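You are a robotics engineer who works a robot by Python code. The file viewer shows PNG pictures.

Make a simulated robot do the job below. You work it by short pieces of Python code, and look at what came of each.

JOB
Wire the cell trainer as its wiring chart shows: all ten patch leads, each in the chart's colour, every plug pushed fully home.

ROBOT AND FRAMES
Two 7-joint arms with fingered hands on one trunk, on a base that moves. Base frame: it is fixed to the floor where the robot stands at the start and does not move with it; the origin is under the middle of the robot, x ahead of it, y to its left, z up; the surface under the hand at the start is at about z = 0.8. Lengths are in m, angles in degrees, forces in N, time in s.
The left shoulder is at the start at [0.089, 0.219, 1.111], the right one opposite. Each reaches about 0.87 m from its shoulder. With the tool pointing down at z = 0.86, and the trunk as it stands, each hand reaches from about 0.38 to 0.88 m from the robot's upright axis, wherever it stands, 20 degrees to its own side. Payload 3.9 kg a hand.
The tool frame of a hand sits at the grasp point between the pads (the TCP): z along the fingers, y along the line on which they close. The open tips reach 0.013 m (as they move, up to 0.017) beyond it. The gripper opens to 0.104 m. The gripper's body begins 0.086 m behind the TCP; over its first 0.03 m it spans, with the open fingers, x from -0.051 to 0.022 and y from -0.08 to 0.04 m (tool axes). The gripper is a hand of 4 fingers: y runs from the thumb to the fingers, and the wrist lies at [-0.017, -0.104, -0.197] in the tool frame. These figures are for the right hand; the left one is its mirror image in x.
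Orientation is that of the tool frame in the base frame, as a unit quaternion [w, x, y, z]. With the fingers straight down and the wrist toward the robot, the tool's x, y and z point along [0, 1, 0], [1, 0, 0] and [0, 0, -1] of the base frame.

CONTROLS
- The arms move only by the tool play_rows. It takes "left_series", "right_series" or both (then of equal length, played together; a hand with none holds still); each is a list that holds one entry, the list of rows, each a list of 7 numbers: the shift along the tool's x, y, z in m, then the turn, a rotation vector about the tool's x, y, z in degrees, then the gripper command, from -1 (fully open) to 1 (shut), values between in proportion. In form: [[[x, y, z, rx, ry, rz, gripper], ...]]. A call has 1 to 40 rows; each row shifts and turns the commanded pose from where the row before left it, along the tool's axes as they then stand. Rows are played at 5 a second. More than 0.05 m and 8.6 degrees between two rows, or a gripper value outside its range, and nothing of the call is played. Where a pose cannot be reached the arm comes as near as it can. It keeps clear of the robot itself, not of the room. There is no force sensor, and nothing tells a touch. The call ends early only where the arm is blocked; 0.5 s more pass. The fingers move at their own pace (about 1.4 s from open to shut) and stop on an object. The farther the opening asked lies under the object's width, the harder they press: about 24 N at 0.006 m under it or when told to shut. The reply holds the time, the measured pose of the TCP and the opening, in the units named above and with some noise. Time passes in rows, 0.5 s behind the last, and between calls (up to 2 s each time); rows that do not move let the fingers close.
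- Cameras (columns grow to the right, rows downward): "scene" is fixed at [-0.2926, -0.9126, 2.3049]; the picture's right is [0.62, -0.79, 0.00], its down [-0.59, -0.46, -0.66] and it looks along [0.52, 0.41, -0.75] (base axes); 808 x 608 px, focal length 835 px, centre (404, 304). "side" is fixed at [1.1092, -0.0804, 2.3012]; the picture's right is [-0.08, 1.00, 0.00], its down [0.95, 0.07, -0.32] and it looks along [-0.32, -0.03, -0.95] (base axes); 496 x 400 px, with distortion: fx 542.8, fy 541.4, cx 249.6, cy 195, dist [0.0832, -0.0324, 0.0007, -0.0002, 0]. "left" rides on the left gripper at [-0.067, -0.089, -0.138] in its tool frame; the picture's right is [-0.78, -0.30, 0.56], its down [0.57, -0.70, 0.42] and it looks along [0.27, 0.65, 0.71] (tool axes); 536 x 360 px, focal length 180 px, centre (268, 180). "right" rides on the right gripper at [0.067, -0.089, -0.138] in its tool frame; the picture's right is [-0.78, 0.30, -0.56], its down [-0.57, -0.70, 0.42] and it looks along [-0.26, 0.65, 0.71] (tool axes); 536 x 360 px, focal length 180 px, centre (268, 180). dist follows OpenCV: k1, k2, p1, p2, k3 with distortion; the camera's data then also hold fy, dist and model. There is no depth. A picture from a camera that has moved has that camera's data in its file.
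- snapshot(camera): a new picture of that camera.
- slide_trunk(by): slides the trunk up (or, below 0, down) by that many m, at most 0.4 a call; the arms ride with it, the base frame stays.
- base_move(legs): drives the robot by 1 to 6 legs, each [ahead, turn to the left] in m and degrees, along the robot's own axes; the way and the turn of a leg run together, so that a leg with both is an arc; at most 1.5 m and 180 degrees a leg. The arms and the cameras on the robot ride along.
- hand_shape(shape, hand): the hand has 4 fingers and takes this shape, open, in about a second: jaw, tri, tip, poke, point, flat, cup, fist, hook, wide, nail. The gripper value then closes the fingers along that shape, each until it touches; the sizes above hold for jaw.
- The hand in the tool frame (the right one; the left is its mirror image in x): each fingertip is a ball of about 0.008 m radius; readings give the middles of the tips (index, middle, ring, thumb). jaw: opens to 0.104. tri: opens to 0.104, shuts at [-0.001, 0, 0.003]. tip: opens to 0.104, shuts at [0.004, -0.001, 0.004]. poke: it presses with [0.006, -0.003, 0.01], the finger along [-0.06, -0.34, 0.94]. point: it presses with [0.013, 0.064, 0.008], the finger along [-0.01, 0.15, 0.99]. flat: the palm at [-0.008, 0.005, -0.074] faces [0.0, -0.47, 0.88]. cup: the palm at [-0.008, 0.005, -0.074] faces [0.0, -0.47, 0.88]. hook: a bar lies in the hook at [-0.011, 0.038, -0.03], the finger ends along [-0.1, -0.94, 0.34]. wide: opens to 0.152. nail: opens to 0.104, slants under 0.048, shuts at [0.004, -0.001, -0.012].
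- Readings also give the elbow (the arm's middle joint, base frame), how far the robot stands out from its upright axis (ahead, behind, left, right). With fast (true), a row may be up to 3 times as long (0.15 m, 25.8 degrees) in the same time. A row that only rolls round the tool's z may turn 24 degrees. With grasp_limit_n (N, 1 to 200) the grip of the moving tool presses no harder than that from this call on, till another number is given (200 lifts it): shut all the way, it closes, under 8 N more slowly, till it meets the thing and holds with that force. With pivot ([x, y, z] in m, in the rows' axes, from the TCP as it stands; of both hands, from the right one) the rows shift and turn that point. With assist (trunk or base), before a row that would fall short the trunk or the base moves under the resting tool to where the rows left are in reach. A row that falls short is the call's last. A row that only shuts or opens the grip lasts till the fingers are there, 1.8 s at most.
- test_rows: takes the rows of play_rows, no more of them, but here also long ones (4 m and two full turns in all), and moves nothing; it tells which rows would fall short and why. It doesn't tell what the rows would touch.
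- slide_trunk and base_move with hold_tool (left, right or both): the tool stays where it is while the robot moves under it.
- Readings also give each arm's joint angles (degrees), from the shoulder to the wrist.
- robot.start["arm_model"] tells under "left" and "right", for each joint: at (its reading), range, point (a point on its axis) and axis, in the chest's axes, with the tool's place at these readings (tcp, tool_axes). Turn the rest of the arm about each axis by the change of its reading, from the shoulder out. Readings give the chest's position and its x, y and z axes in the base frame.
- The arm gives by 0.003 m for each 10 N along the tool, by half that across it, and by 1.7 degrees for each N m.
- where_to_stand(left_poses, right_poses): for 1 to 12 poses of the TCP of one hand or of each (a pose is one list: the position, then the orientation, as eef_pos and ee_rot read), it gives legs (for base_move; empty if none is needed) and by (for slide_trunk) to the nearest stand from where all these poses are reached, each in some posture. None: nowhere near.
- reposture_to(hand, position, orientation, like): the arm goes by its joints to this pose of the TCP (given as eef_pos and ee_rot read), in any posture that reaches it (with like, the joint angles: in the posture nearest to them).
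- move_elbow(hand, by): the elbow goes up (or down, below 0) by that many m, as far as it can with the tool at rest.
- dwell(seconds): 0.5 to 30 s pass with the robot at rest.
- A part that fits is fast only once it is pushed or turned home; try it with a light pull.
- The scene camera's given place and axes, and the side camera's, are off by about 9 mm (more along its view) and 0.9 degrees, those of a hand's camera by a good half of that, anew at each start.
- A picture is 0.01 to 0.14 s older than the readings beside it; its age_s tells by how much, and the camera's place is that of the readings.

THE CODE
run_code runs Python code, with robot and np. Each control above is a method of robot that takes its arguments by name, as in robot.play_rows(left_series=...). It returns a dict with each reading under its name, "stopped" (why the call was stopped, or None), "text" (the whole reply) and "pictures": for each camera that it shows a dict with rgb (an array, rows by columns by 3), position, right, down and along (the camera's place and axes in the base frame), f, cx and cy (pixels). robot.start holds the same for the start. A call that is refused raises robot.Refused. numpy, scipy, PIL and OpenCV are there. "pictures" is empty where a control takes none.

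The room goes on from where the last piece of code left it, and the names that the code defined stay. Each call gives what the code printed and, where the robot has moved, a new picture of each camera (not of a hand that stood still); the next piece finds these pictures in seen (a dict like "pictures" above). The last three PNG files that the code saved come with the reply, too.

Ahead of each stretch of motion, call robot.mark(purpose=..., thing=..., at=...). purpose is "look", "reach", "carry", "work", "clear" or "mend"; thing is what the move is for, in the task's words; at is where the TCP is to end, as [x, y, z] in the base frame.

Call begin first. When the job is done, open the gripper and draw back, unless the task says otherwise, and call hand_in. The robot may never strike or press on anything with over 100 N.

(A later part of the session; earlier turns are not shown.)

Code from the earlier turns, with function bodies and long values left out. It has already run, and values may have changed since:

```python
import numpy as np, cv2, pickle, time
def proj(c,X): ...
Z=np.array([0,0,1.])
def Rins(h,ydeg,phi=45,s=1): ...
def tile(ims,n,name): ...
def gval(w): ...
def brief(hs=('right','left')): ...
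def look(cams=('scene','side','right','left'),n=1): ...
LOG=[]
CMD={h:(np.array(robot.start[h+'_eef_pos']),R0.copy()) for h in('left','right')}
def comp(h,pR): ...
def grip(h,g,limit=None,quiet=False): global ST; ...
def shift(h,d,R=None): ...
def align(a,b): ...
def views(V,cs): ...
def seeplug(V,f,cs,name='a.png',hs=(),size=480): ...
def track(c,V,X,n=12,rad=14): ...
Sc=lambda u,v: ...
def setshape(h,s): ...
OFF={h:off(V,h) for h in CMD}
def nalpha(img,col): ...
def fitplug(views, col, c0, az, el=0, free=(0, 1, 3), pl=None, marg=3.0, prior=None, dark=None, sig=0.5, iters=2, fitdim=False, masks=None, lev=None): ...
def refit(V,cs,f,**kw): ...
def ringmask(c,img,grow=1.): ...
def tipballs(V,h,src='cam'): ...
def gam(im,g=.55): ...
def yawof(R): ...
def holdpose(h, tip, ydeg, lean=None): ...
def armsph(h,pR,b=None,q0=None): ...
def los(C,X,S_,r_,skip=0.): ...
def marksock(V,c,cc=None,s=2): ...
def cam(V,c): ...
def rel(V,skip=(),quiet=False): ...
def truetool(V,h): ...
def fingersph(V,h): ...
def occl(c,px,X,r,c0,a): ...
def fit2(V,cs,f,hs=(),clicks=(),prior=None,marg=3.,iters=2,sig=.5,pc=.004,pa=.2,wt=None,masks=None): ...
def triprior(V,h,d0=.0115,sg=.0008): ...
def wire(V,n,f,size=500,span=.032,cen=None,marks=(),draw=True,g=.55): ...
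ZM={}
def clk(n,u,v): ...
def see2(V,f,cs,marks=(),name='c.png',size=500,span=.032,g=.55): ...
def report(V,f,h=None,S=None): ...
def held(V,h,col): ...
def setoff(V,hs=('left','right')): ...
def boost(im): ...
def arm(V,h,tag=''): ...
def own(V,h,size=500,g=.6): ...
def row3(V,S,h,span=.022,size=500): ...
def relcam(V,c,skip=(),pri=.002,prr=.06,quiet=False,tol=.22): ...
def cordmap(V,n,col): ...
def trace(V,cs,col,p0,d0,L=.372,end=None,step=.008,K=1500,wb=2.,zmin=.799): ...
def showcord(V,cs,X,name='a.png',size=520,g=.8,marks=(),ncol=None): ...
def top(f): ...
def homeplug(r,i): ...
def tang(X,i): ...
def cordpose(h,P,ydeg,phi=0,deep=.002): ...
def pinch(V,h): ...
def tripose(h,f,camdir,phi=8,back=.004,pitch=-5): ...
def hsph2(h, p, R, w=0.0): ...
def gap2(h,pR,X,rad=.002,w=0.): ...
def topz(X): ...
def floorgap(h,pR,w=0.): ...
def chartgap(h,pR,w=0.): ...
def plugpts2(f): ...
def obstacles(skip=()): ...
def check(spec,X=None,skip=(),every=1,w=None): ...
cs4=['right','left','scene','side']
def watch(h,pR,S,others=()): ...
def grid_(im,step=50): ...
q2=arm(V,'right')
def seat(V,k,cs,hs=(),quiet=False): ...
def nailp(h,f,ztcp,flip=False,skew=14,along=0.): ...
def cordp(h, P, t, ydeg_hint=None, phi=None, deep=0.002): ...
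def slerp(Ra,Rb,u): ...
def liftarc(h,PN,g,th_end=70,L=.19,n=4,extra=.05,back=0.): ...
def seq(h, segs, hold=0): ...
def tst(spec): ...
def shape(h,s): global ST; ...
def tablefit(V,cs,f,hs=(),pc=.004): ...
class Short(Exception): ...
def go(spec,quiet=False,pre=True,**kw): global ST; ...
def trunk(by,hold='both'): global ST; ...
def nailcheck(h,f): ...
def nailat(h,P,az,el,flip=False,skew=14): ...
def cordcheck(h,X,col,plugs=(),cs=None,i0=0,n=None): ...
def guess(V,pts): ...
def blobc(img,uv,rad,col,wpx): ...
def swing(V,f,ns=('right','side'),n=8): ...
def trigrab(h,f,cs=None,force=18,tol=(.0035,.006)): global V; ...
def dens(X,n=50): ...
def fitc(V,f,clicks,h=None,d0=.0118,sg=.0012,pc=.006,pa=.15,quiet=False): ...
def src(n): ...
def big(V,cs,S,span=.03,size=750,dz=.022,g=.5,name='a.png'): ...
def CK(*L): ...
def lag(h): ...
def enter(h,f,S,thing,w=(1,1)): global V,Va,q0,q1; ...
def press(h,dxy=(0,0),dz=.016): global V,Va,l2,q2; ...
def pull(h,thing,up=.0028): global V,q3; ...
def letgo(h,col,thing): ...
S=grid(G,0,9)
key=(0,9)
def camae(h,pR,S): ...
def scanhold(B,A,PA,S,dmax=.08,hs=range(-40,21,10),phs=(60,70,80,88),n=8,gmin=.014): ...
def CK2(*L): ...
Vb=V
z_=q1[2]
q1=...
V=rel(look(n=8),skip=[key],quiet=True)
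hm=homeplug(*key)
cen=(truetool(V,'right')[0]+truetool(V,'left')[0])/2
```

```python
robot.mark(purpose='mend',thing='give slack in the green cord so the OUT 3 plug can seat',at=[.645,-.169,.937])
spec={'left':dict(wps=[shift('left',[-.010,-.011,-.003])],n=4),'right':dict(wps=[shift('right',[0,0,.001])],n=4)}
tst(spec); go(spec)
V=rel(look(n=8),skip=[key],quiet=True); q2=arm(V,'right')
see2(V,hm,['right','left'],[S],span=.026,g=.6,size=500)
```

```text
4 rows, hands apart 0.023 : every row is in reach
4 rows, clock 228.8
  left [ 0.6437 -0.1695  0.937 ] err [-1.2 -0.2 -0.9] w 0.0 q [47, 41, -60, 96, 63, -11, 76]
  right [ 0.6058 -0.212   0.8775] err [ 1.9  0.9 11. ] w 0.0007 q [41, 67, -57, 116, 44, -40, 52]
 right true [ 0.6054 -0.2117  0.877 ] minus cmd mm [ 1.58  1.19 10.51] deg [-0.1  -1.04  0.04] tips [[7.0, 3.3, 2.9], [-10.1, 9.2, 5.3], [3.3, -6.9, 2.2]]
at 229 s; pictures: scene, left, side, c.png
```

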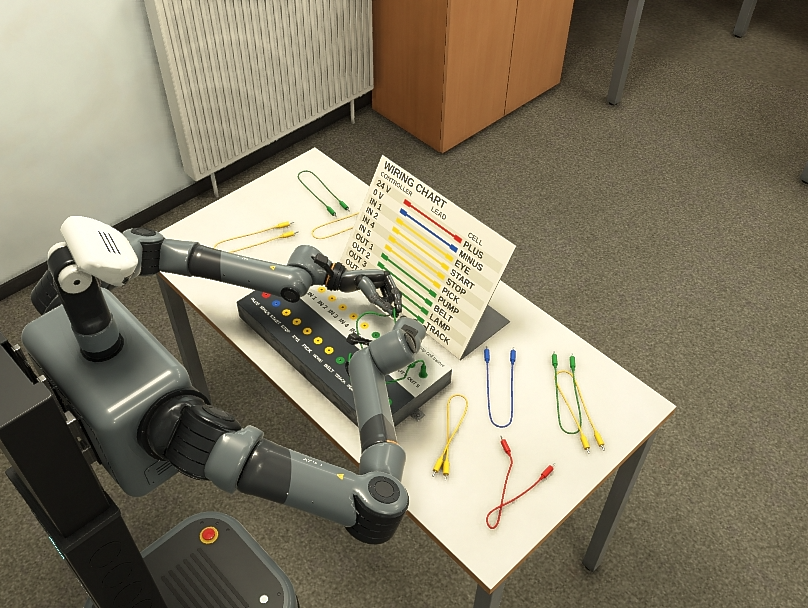

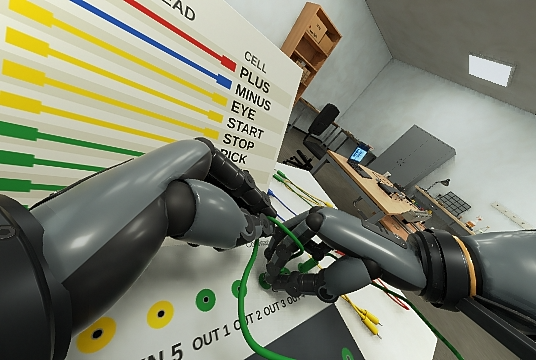

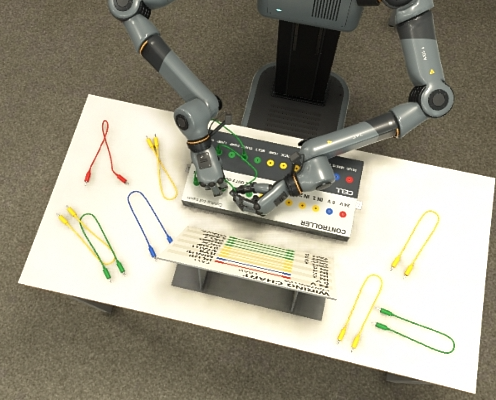

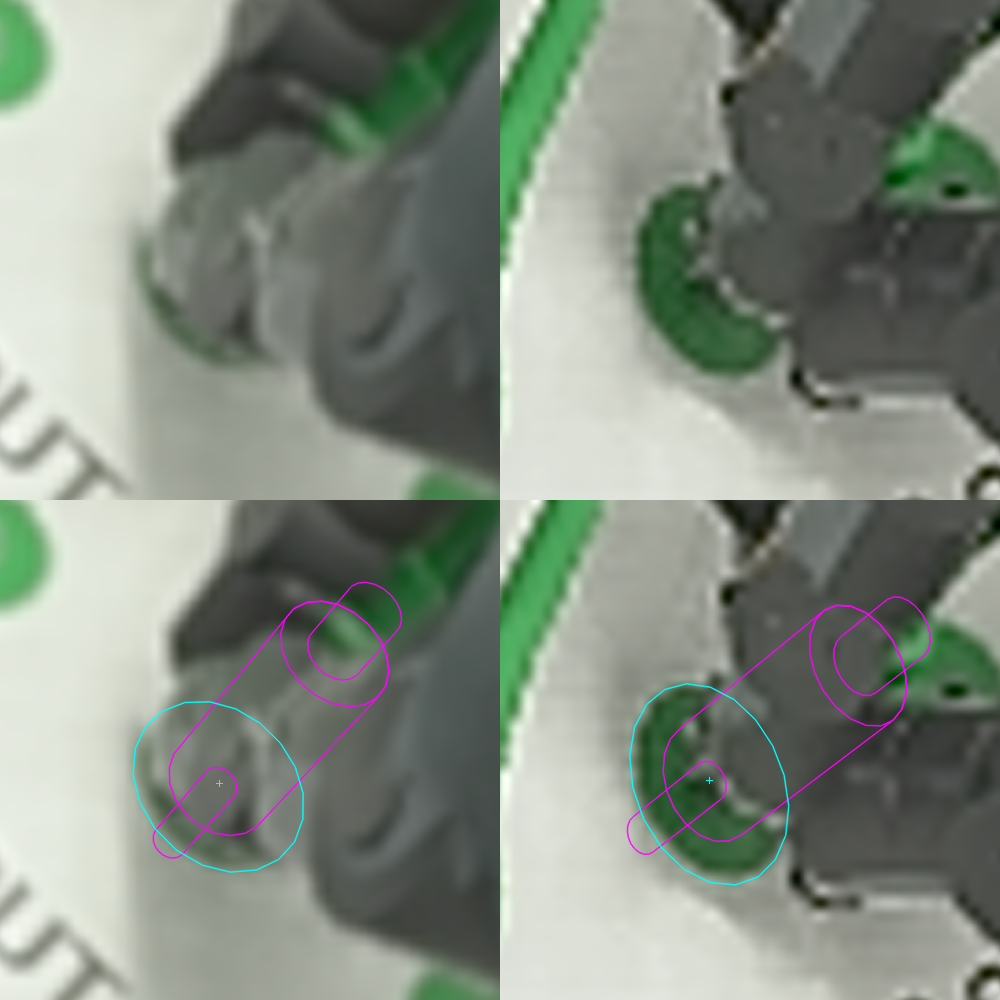

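```python
robot.mark(purpose='mend',thing='green plug in OUT 3: grip it anew, centred',at=[float(x) for x in q2+[.003,0,0]])
T=seq('right',[dict(wps=[shift('right',[0,0,.0095])],n=3,ramp=1)]); T=T+[T[-1]]*2
go({'right':dict(T=T,gs=[1.,1.,1.,gval(.026)])})
V=rel(look(n=8),skip=[key],quiet=True); q2=arm(V,'right'); setoff(V)
big(V,['right','left'],S,span=.026,dz=.02,g=.6); see2(V,hm,['right','left'],[S],span=.026,g=.6,size=450)
```

```text
5 rows, clock 230.5
  right [ 0.6057 -0.2124  0.8754] err [ 1.8  0.5 -0.6] w 0.0256 q [41, 67, -57, 116, 45, -41, 52]
 right true [ 0.6052 -0.2119  0.8765] minus cmd mm [1.32 0.96 0.47] deg [-0.15 -0.1  -0.15] tips [[9.2, 21.1, 4.6], [-10.8, 20.4, 3.8], [0.5, -21.6, 3.7]]
at 230 s; pictures: scene, right, side, a.png, c.png
```

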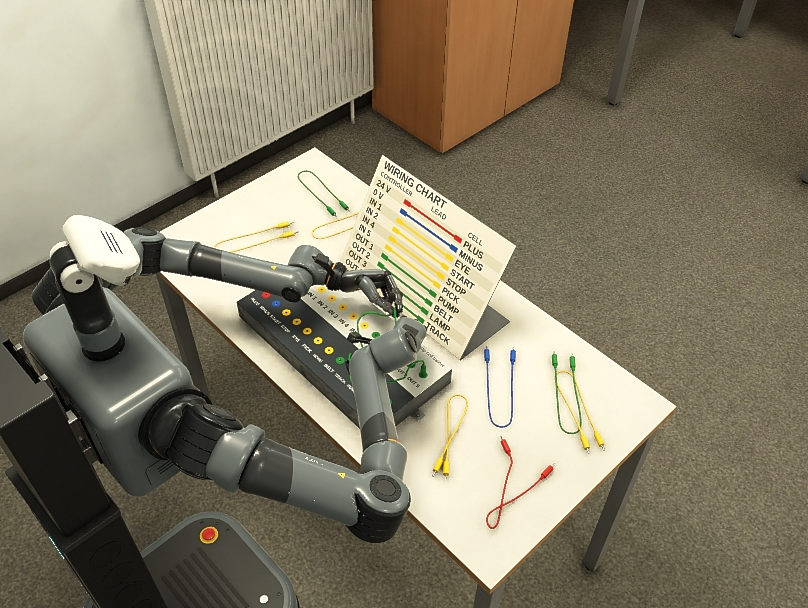

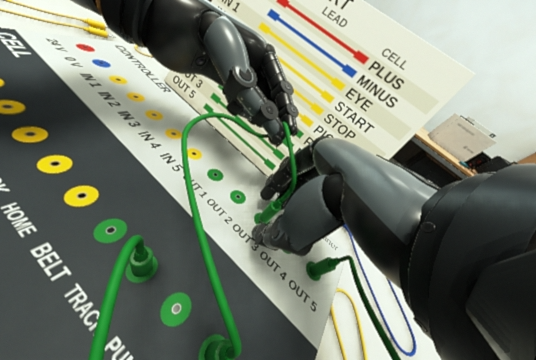

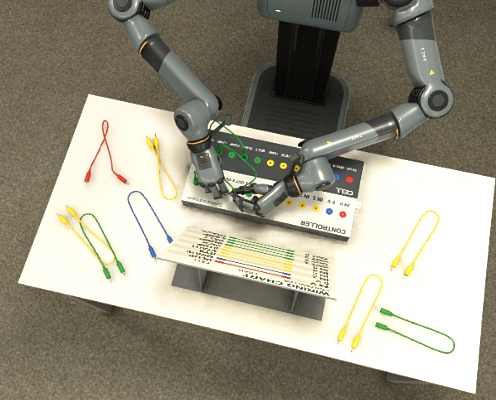

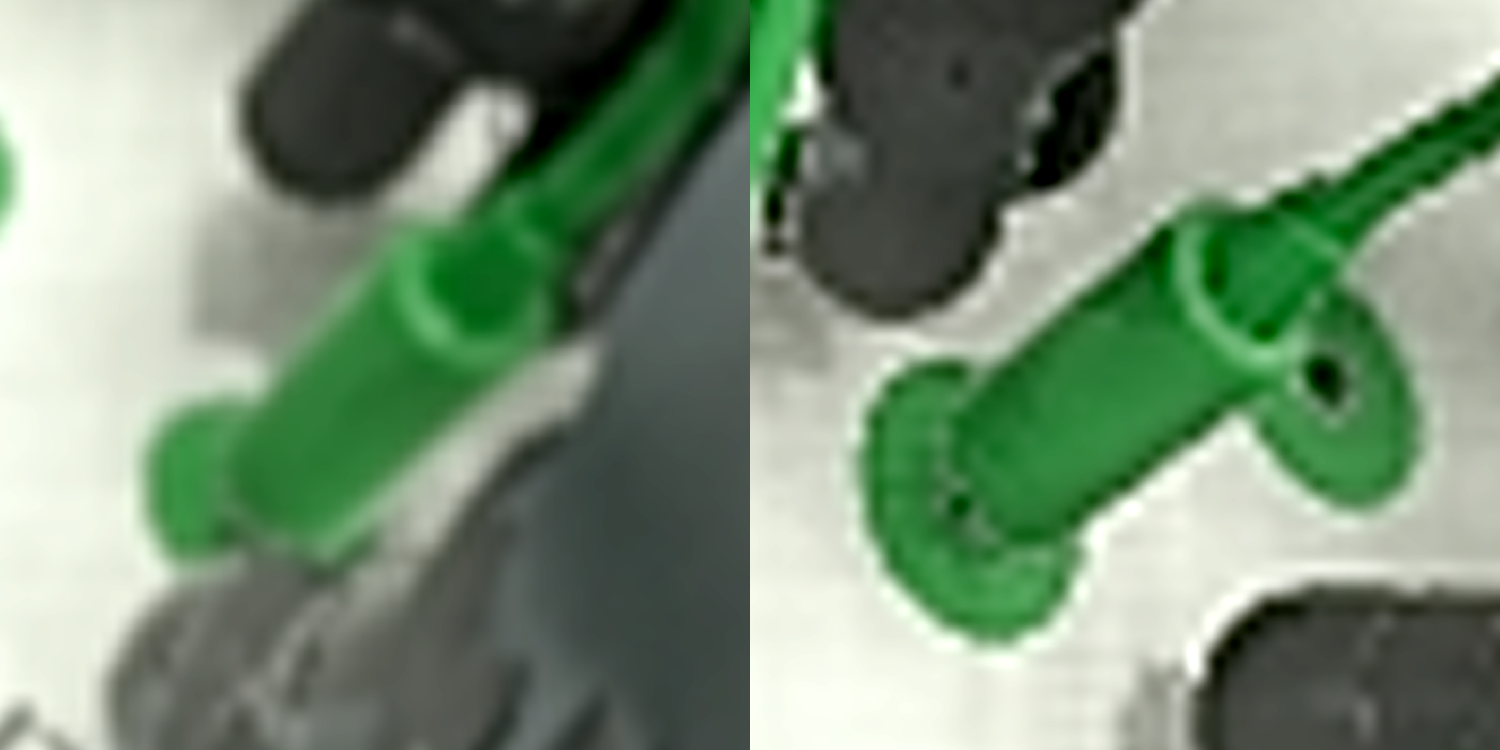

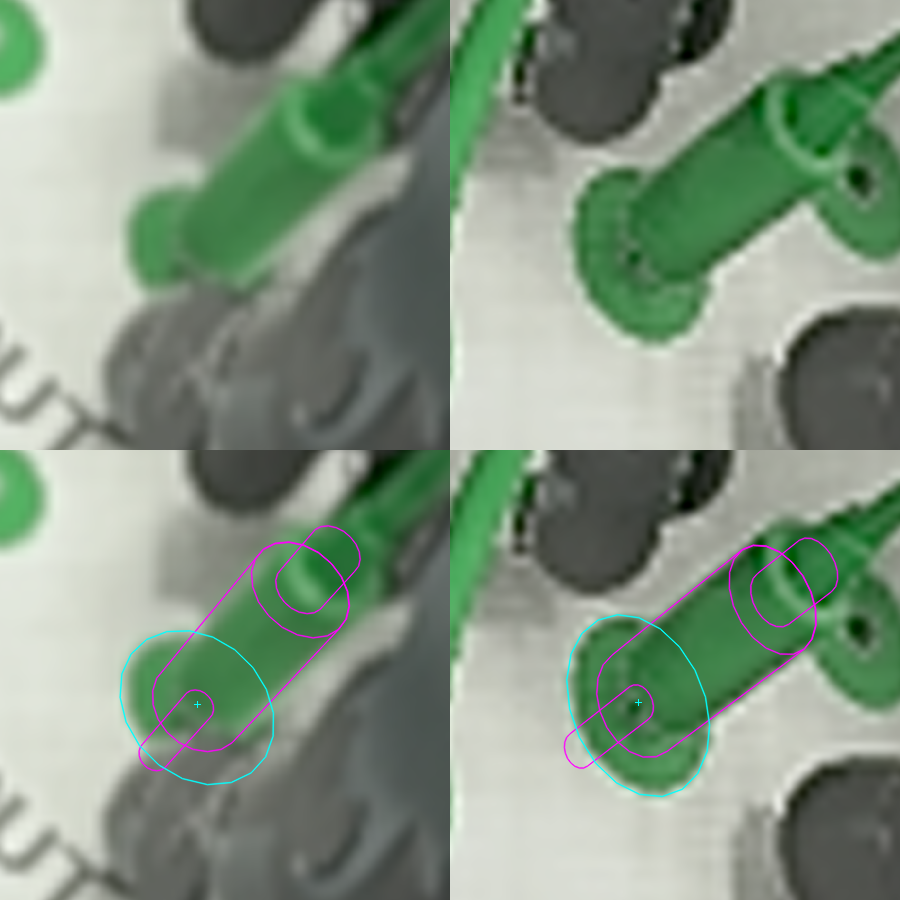

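```python
cl=CK(('right','rear',470,293,.4),('right','top',525,230,.9),('right','edge',325,322,.5),('right','edge',440,440,.6),('right','fring',228,480,.6),('left','rear',1240,283,.4),('left','fring',948,440,.5),('left','fring',985,528,.5),('left','edge',1080,308,.4),('left','edge',1160,466,.4))
f=fitc(V,dict(hm,c=hm['c']+[0,0,.005]),cl,None,pc=.005,pa=.2); report(V,f,'right',S)
print('axis at panel level',((f['c']+f['a']*(S[2]-f['c'][2])/f['a'][2]-S)*1e3).round(2))
see2(V,f,['right','left'],marks=[S],span=.026,size=450)
```

```text
residuals [('r', 'rear', [0.0, -0.1]), ('r', 'top', [0.3, -0.1]), ('r', 'edge', [-0.0]), ('r', 'edge', [-0.4]), ('r', 'fring', [-0.3]), ('l', 'rear', [0.0, 0.2]), ('l', 'fring', [0.1]), ('l', 'fring', [0.0]), ('l', 'edge', [-0.4]), ('l', 'edge', [-0.2])]
c [ 0.6097 -0.2126  0.8721] lean(deg x,y) [-0.5  1. ] sd [0.91 0.9  0.47] rms 0.39
   tip-socket mm [-0.39 -0.37 -8.13]
   in hand c [-2.5  3.7  4.5] a [-0.175 -0.135  0.975] tips along [-4.3 -1.5  2.1] dist [20.5 18.6 25.4]
axis at panel level [-0.32 -0.52  0.  ]
at 230 s; pictures: c.png
```

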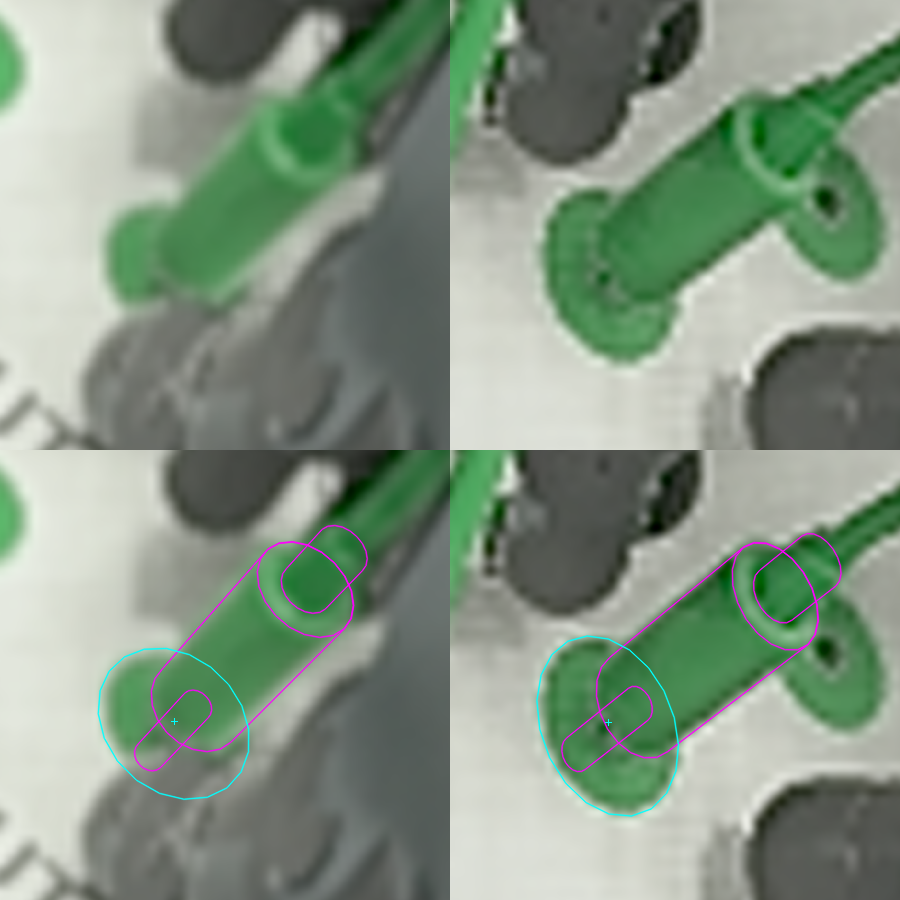

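```python
R_=truetool(V,'right')[1]; cH=np.array([-.0015,.0006,.007]); cP=np.r_[S[:2]+[-.0002,-.0003],f['c'][2]]
go({'right':dict(wps=[comp('right',(cP-R_@cH,R_))],n=2)},quiet=True)
grip('right',1,18,quiet=True)
V=rel(look(n=2),skip=[key],quiet=True); q1=arm(V,'right'); print('plug in hand',(truetool(V,'right')[1].T@(cP-q1)*1e3).round(1))
robot.mark(purpose='work',thing='green plug into OUT 3',at=[float(x) for x in q1-[0,0,.0055]])
press('right',(0,0),.0125)
V=rel(look(n=8),skip=[key],quiet=True)
see2(V,hm,['right','left'],[S],span=.026,g=.6,size=500)
```

```text
right true [ 0.6081 -0.2116  0.878 ] minus cmd mm [ 1.23  1.61 -0.61] deg [-0.03 -0.15 -0.06] tips [[6.9, 8.0, 5.3], [-11.3, 6.9, 3.8], [-1.0, -11.8, 3.7]]
plug in hand [-1.9  0.7  5.8]
pressed: moved [-0.3  0.1 -5.3] tcp z 0.8727 true-cmd [0.9 1.7 6.6] tips [[6.6, 5.9, 4.6], [-11.5, 7.2, 2.6], [-0.9, -10.9, 3.3]]
at 234 s; pictures: scene, right, side, c.png
```

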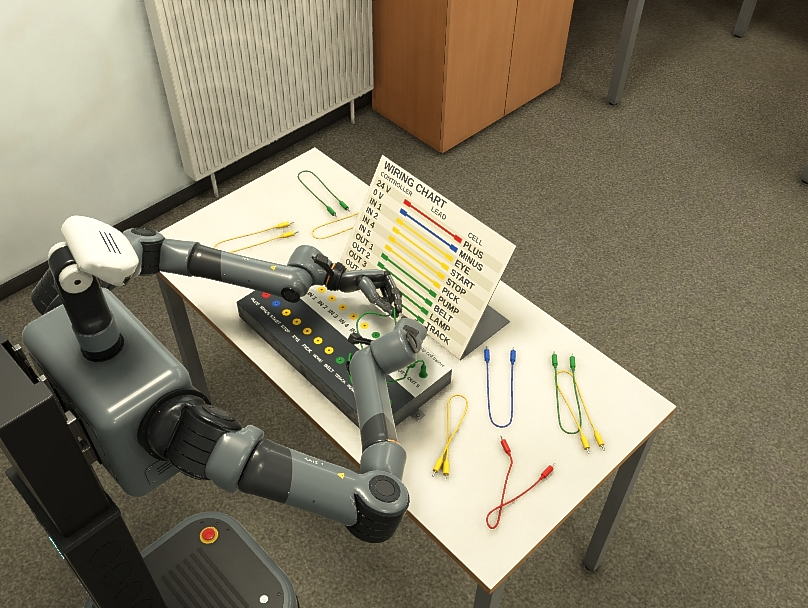

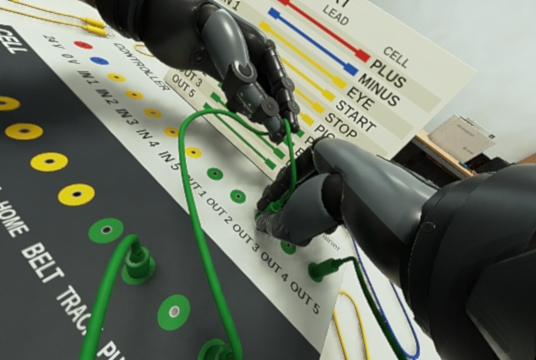

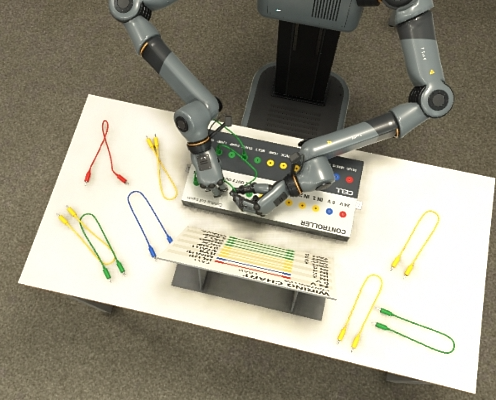

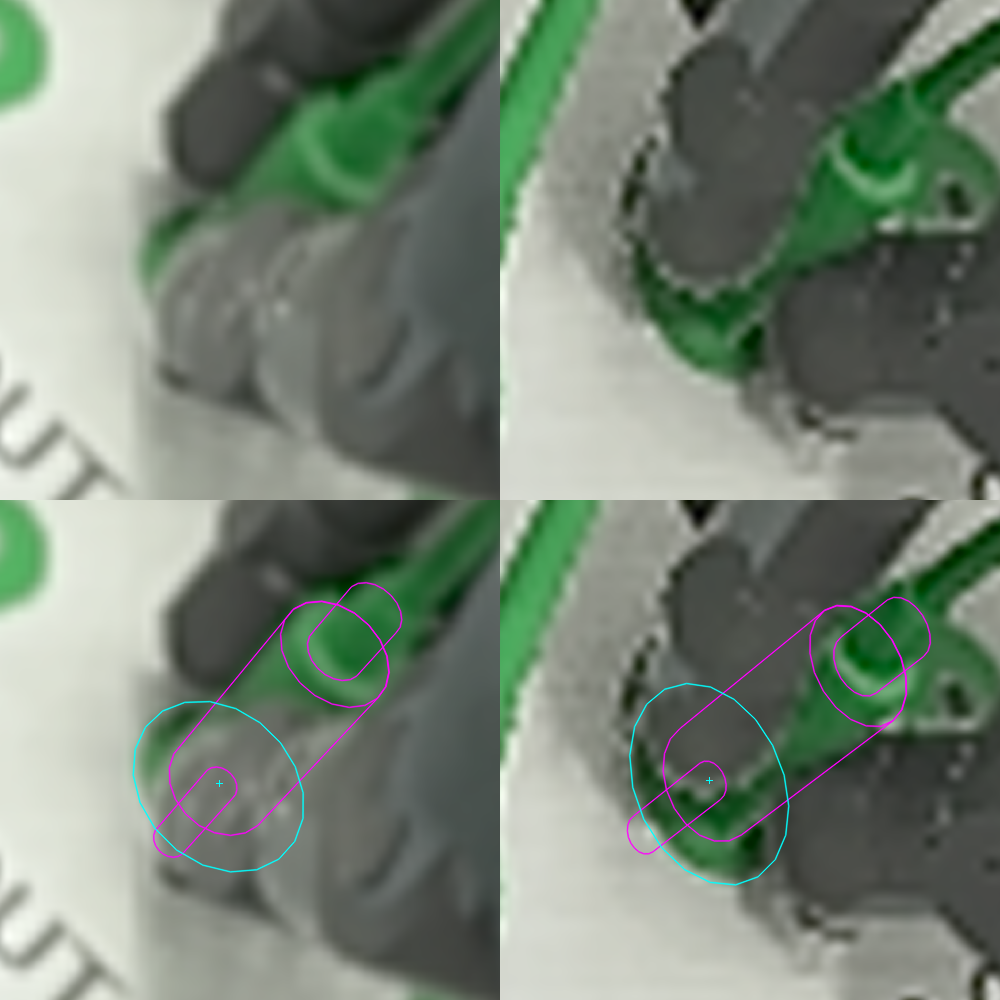

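```python
V=rel(look(n=12),skip=[key],quiet=True); big(V,['right','left'],S,span=.02,dz=.022,g=.6)
for n in('right','left'): print(n,[(proj(cam(V,n),S+[0,0,.0272]+np.array(d))*ZM[n][0,0]+ZM[n][:,2]).round().tolist() for d in([0,0,0],[.001,0,0],[0,.001,0],[0,0,.001])])
```

```text
right [[419.0, 324.0], [426.0, 313.0], [403.0, 313.0], [427.0, 315.0]]
left [[431.0, 330.0], [421.0, 312.0], [419.0, 337.0], [442.0, 322.0]]
at 234 s; pictures: a.png
```

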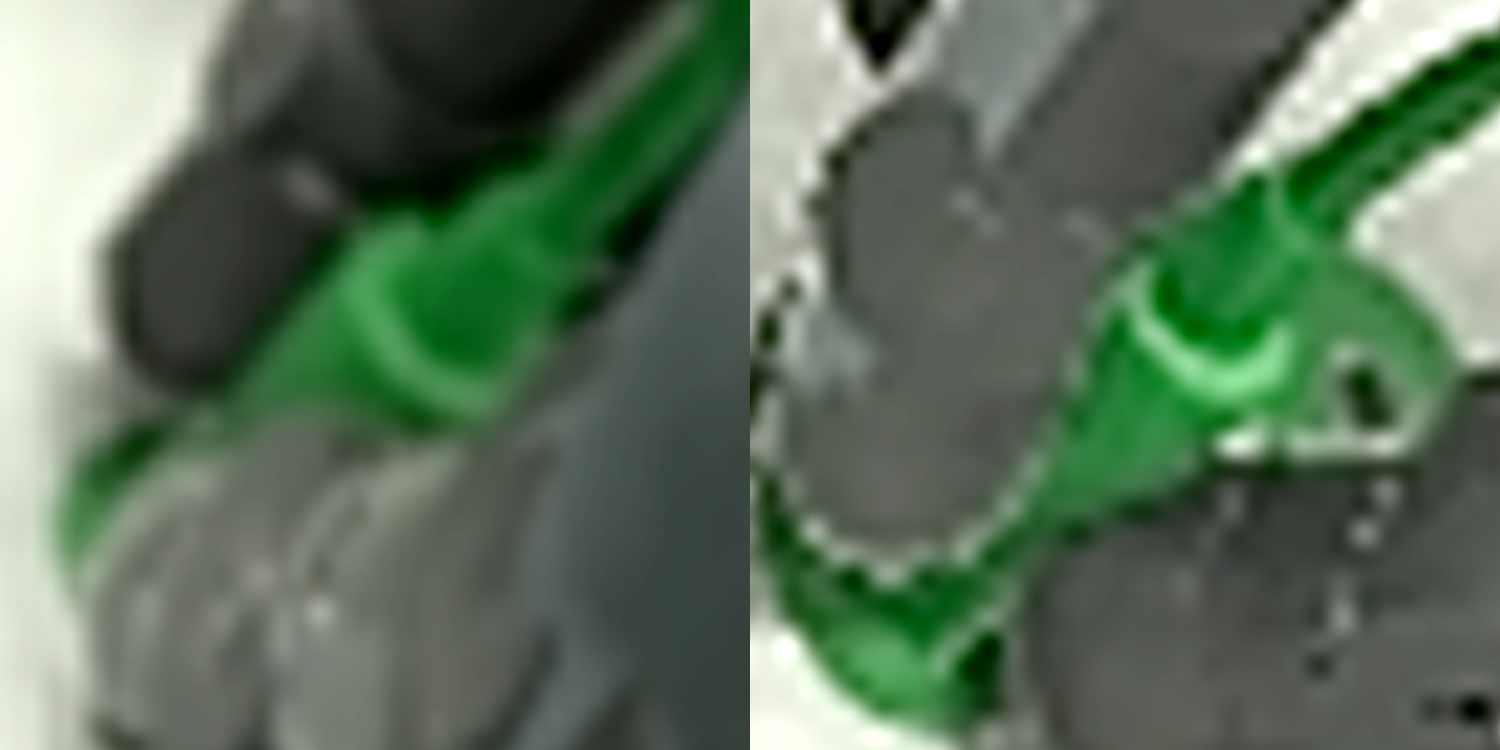

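```python
Vb=V; q1=q2; press('right',(0,.0004),.004)
V=rel(look(n=12),skip=[key],quiet=True)
tile([boost(wire(X_,n,hm,550,.02,cen=S+[0,0,.022],g=.6,draw=True)) for X_ in(Vb,V) for n in ('right','left')],2,'a.png')
```

```text
pressed: moved [ 0.   0.2 -0.6] tcp z 0.8721 true-cmd [1.  1.5 9.9] tips [[6.6, 5.9, 4.6], [-11.5, 7.2, 2.6], [-0.9, -10.9, 3.3]]
at 234 s; pictures: scene, side, a.png
```

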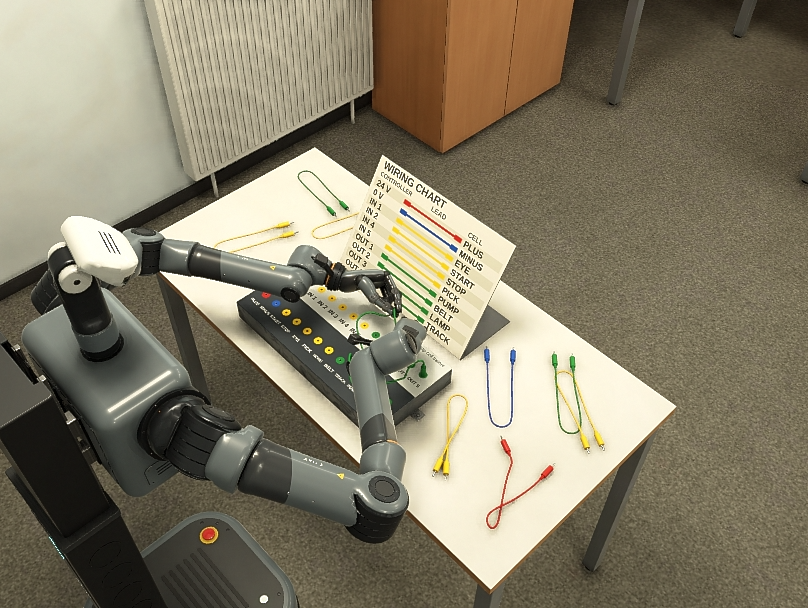

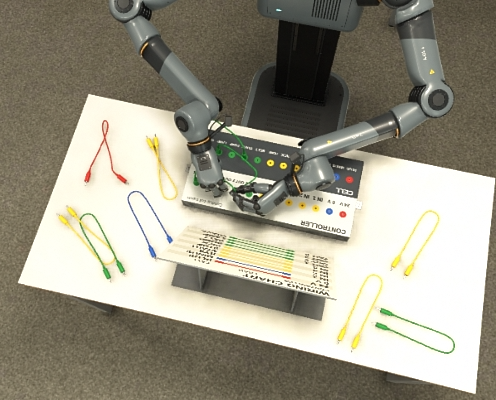

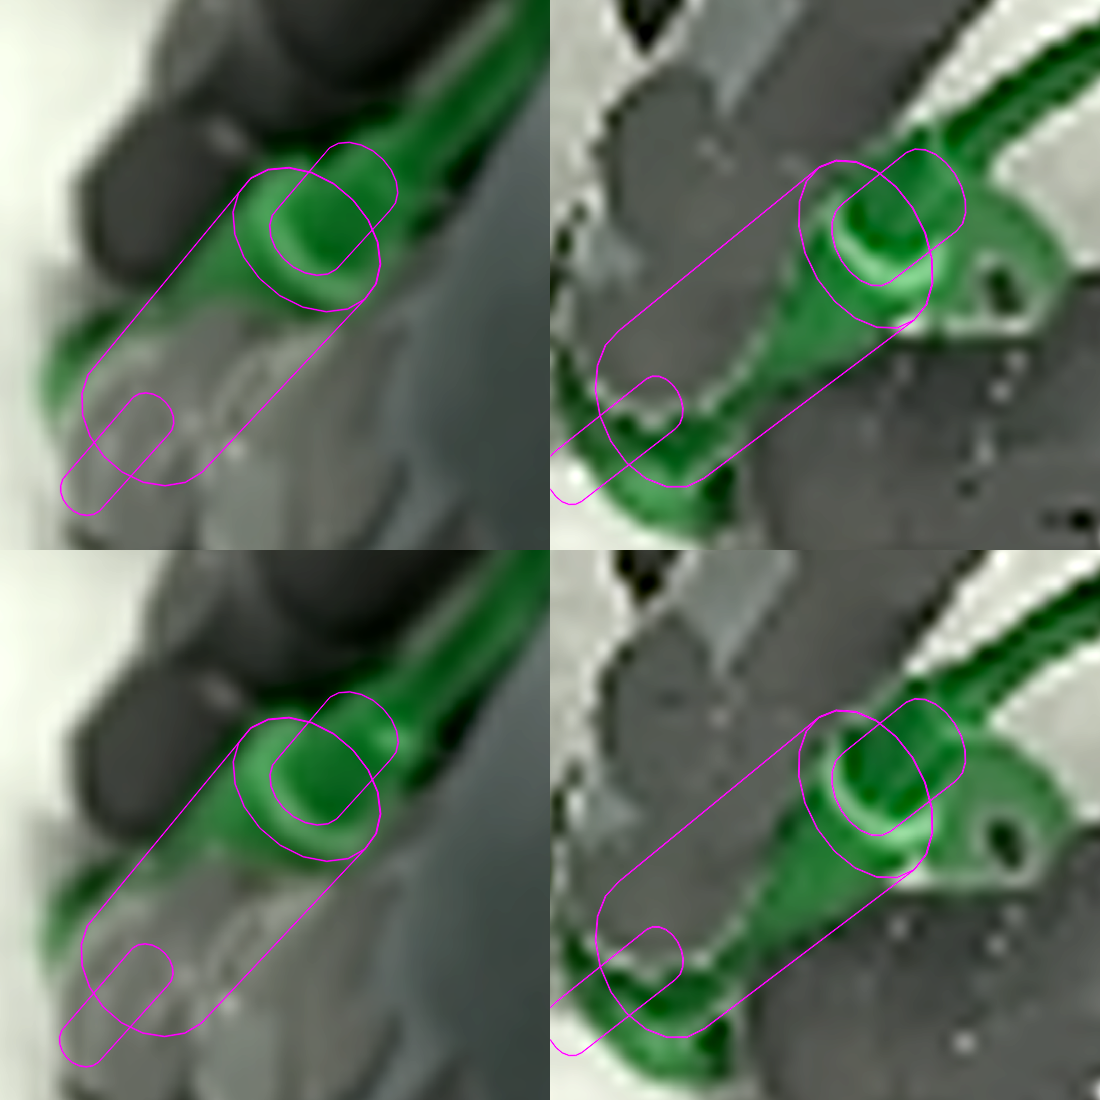

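```python
Vb=V; OFF['right']=(np.array([.0012,.001,.0]),OFF['right'][1]); pull('right','green plug in OUT 3')
V=rel(look(n=12),skip=[key],quiet=True)
tile([boost(wire(X_,n,hm,550,.02,cen=S+[0,0,.022],g=.6,draw=True)) for X_ in(Vb,V) for n in ('right','left')],2,'a.png')
```

```text
pull: rose [-0.4 -0.2  1. ] true-cmd-off [-0.6  0.2 -1.8]
at 235 s; pictures: scene, side, a.png
```

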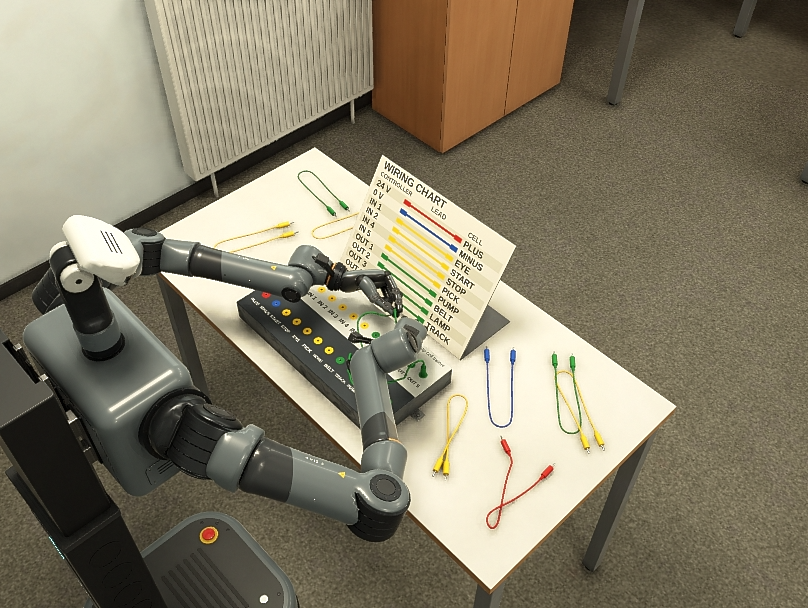

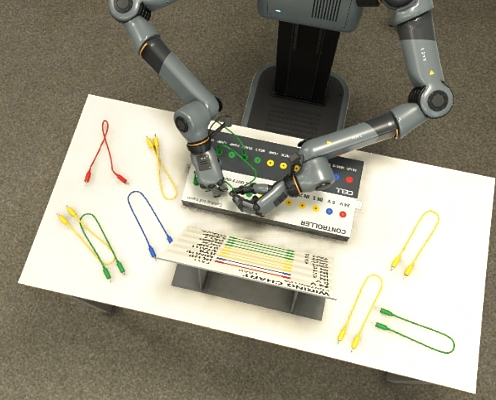

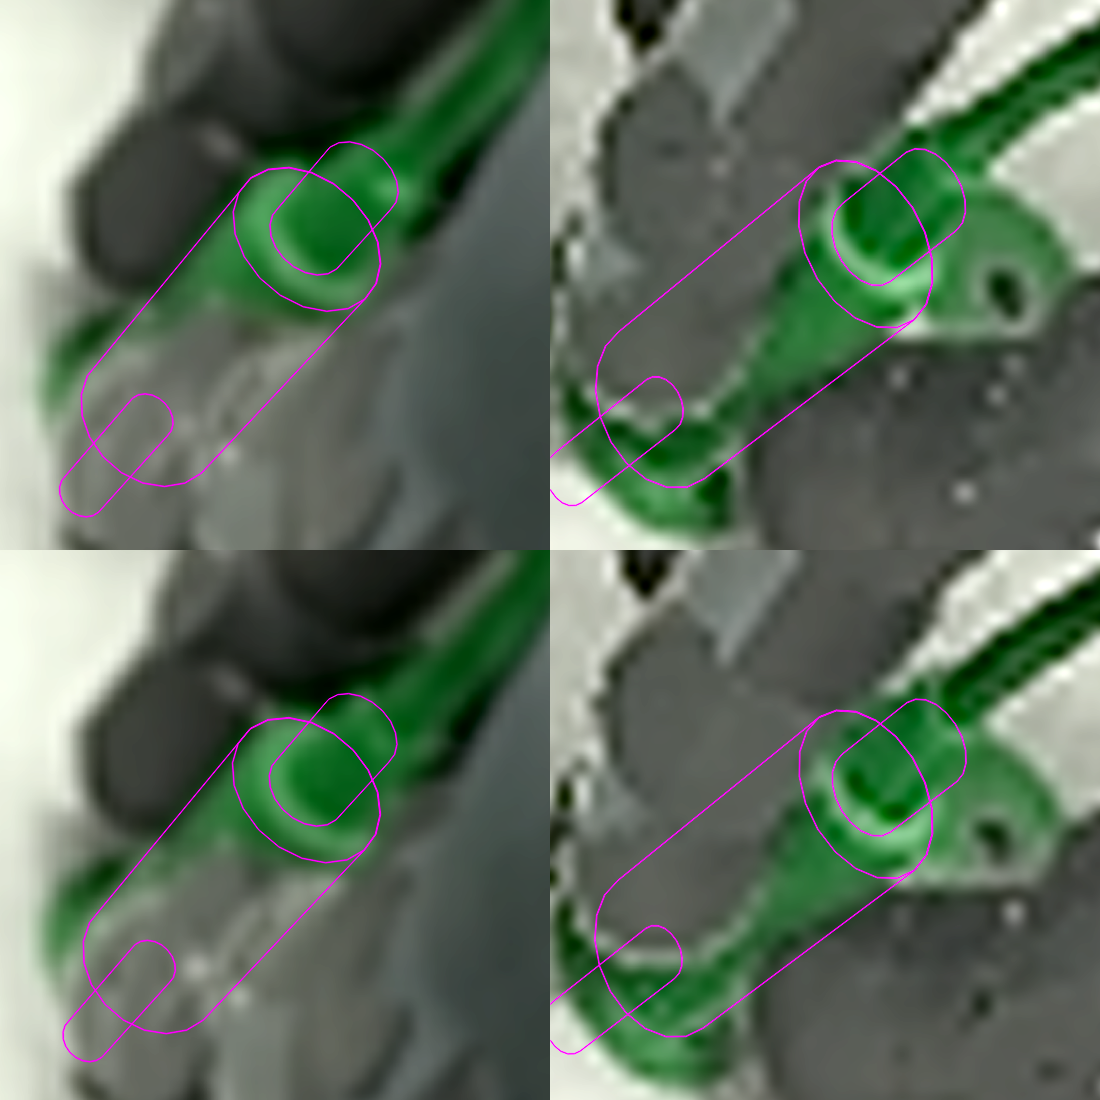

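```python
letgo('right','g','green plug in OUT 3')
V=rel(look(n=12)); setoff(V)
big(V,['right','left'],S,span=.024,dz=.017,g=.6)
tile([boost(wire(V,n,hm,600,.024,cen=S+[0,0,.017],g=.6,draw=True,marks=[S])) for n in ('right','left')],2,'b.png')
```

```text
left n 2 dt [ 0.33  1.35 -1.14] dr [ 0.01 -0.   -0.  ] sd [0.24 0.3  0.68] max px 0.02
right n 14 dt [0.42 0.51 0.18] dr [-0.    0.08  0.  ] sd [0.18 0.11 0.16] max px 0.26
at 237 s; pictures: scene, right, side, a.png, b.png
```

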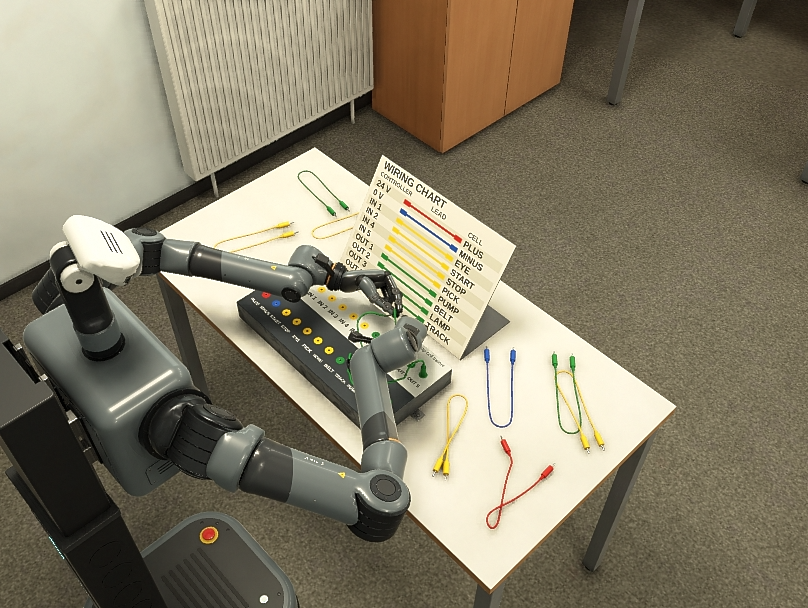

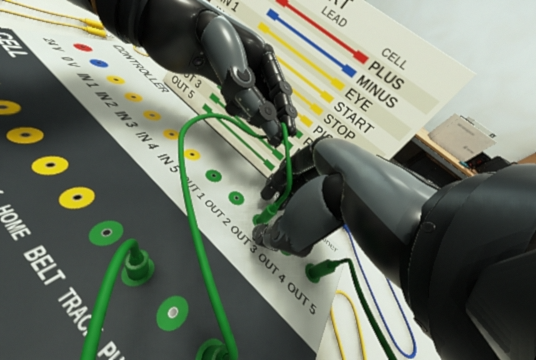

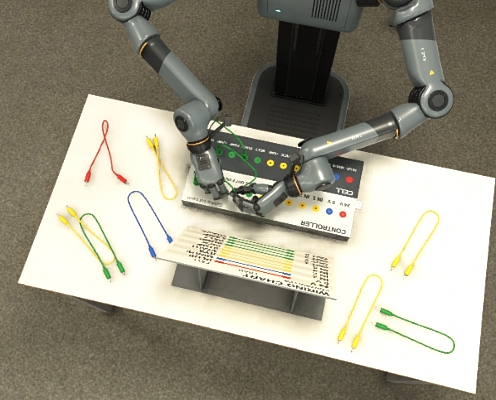

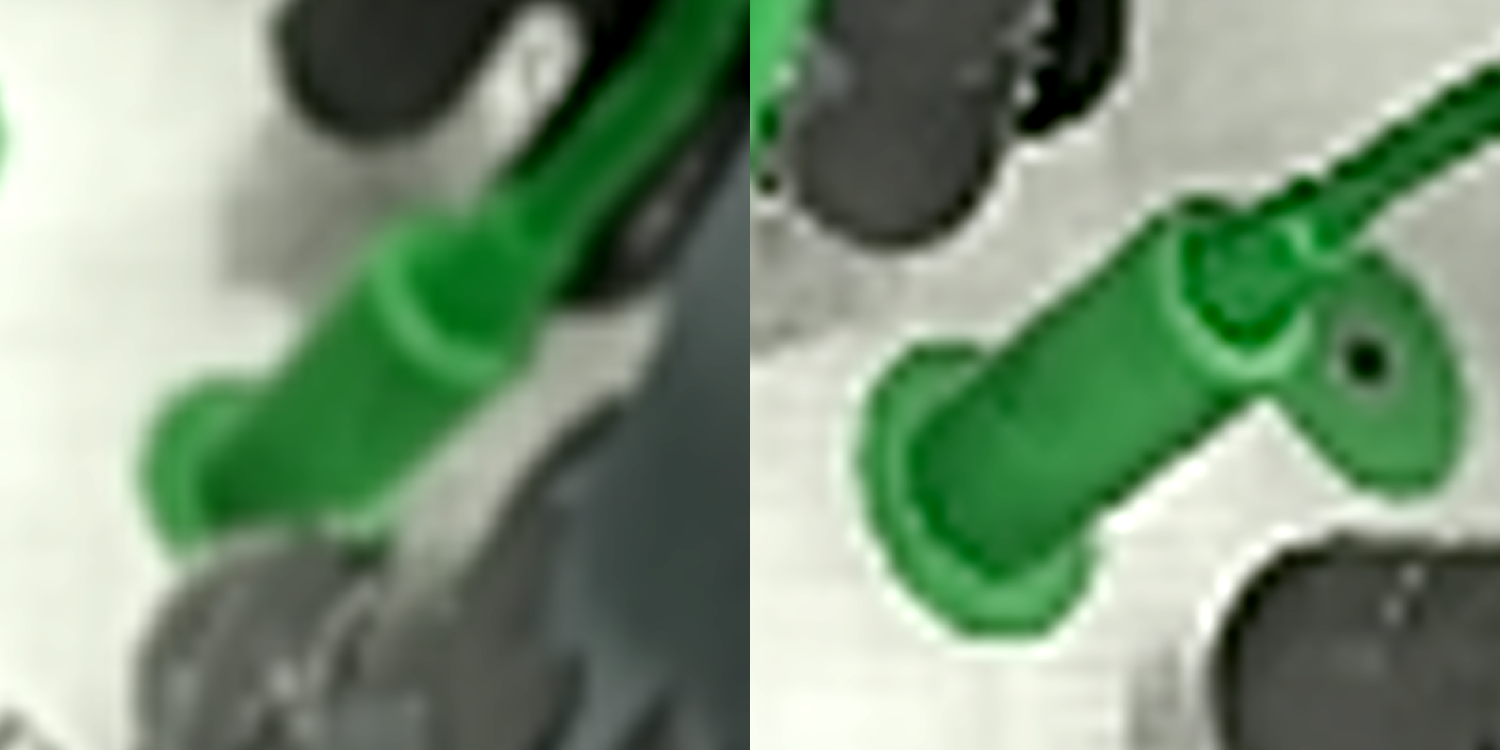

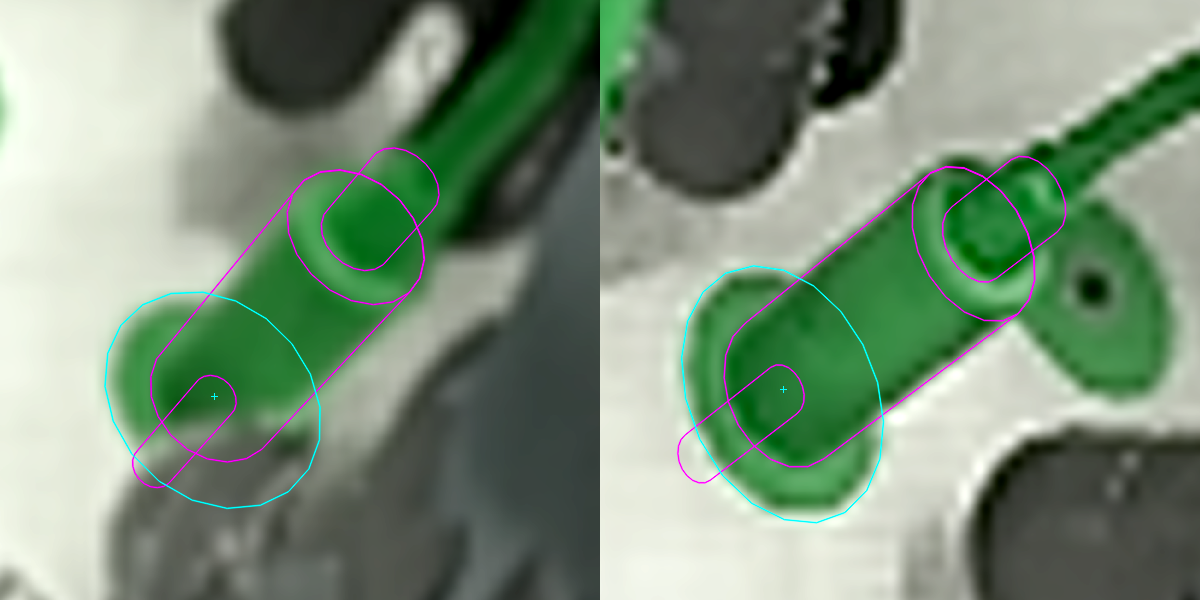

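```python
Vq=V; P_=pinch(V,'left')
XS=trace(V,['right','left','side'],'g',top(hm),Z,L=.104,end=P_,K=600); XL=trace(V,cs4,'g',top(homeplug(1,10)),Z,L=.256,end=P_,K=900)
X=np.r_[XL,XS[::-1]]; print(X[::3].round(3).tolist())
pr,Rr=CMD['right']; pl_,Rl=CMD['left']
Rg=Rins('right',62,12,-1)
TR=seq('right',[dict(wps=[(pr+[-.004,-.02,.022],Rr,.014),(pr+[-.012,-.034,.07],slerp(Rr,Rg,.25)),(np.array([.565,-.205,.995]),Rg)],v=.025)])
Lb=(pl_-Rl[:,2]*.035+[0,0,.012],Rl); Lc=cordpose('left',np.array([.61,-.02,1.02]),-15,60)
TL=seq('left',[dict(wps=[Lb+(.018,),Lc],v=.03)],hold=3)
spec={'right':dict(T=TR),'left':dict(T=TL,gs=[1.,gval(.022)])}
check(spec,X)
```

```text
[[0.5, -0.233, 0.888], [0.506, -0.222, 0.908], [0.513, -0.203, 0.922], [0.524, -0.184, 0.931], [0.538, -0.166, 0.926], [0.553, -0.15, 0.918], [0.568, -0.131, 0.919], [0.587, -0.118, 0.925], [0.608, -0.124, 0.932], [0.621, -0.144, 0.931], [0.635, -0.162, 0.924], [0.658, -0.169, 0.938], [0.637, -0.179, 0.943], [0.621, -0.195, 0.934], [0.609, -0.208, 0.919], [0.61, -0.212, 0.896]]
 0 hh   23 | r [ 0.607 -0.215  0.877] floor 10.1 chart 114 plugs 4.6 cord (8.4, (15, 39)) laid (24.8, (28, 2)) | l [ 0.645 -0.169  0.938] floor 52.1 chart 99 plugs 57.8 cord (-2.6, (9, 34)) laid (103.1, (4, 48))
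 1 hh   28 | r [ 0.605 -0.223  0.883] floor 16.3 chart 118 plugs 1.1 cord (5.8, (9, 46)) laid (20.0, (29, 2)) | l [ 0.645 -0.169  0.938] floor 52.1 chart 99 plugs 56.5 cord (2.2, (3, 26)) laid (96.5, (2, 48))
 2 hh   32 | r [ 0.603 -0.232  0.896] floor 29.0 chart 125 plugs 4.8 cord (4.3, (9, 45)) laid (18.7, (29, 3)) | l [ 0.645 -0.169  0.938] floor 52.1 chart 99 plugs 56.5 cord (2.2, (3, 26)) laid (96.5, (2, 48))
 3 hh   41 | r [ 0.6   -0.241  0.918] floor 51.0 chart 137 plugs 23.3 cord (8.7, (9, 43)) laid (23.8, (2, 6)) | l [ 0.647 -0.166  0.941] floor 54.9 chart 98 plugs 61.0 cord (2.4, (18, 33)) laid (99.9, (2, 48))
 4 hh   61 | r [ 0.596 -0.247  0.943] floor 77.0 chart 151 plugs 47.6 cord (21.1, (9, 41)) laid (29.3, (1, 6)) | l [ 0.652 -0.155  0.949] floor 63.6 chart 100 plugs 75.7 cord (5.7, (18, 33)) laid (109.3, (2, 48))
 5 hh   78 | r [ 0.591 -0.246  0.958] floor 92.6 chart 160 plugs 61.4 cord (30.2, (9, 41)) laid (38.5, (0, 6)) | l [ 0.654 -0.136  0.962] floor 76.2 chart 107 plugs 97.5 cord (22.5, (0, 26)) laid (120.9, (2, 47))
 6 hh   93 | r [ 0.585 -0.242  0.972] floor 106.9 chart 170 plugs 72.8 cord (40.5, (9, 40)) laid (50.8, (0, 6)) | l [ 0.651 -0.114  0.976] floor 91.8 chart 121 plugs 122.2 cord (38.5, (0, 25)) laid (133.2, (2, 47))
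 7 hh  106 | r [ 0.579 -0.234  0.984] floor 117.9 chart 180 plugs 81.7 cord (46.7, (18, 40)) laid (64.0, (0, 6)) | l [ 0.642 -0.086  0.99 ] floor 108.3 chart 140 plugs 148.4 cord (60.5, (0, 24)) laid (146.3, (0, 47))
 8 hh  119 | r [ 0.572 -0.222  0.992] floor 125.4 chart 191 plugs 89.2 cord (51.5, (18, 40)) laid (76.6, (0, 7)) | l [ 0.629 -0.055  1.005] floor 125.8 chart 165 plugs 172.5 cord (89.6, (18, 24)) laid (162.7, (0, 47))
 9 hh  128 | r [ 0.567 -0.21   0.995] floor 128.0 chart 199 plugs 94.2 cord (55.2, (18, 39)) laid (85.9, (0, 7)) | l [ 0.615 -0.028  1.018] floor 139.6 chart 187 plugs 190.0 cord (112.8, (18, 24)) laid (179.8, (0, 47))
10 hh  131 | r [ 0.565 -0.205  0.995] floor 128.2 chart 201 plugs 95.8 cord (56.8, (18, 39)) laid (89.1, (0, 7)) | l [ 0.61  -0.019  1.022] floor 144.3 chart 195 plugs 196.9 cord (121.5, (18, 23)) laid (186.5, (0, 47))
11 rows: every row is in reach
at 237 s; pictures: scene, side
```

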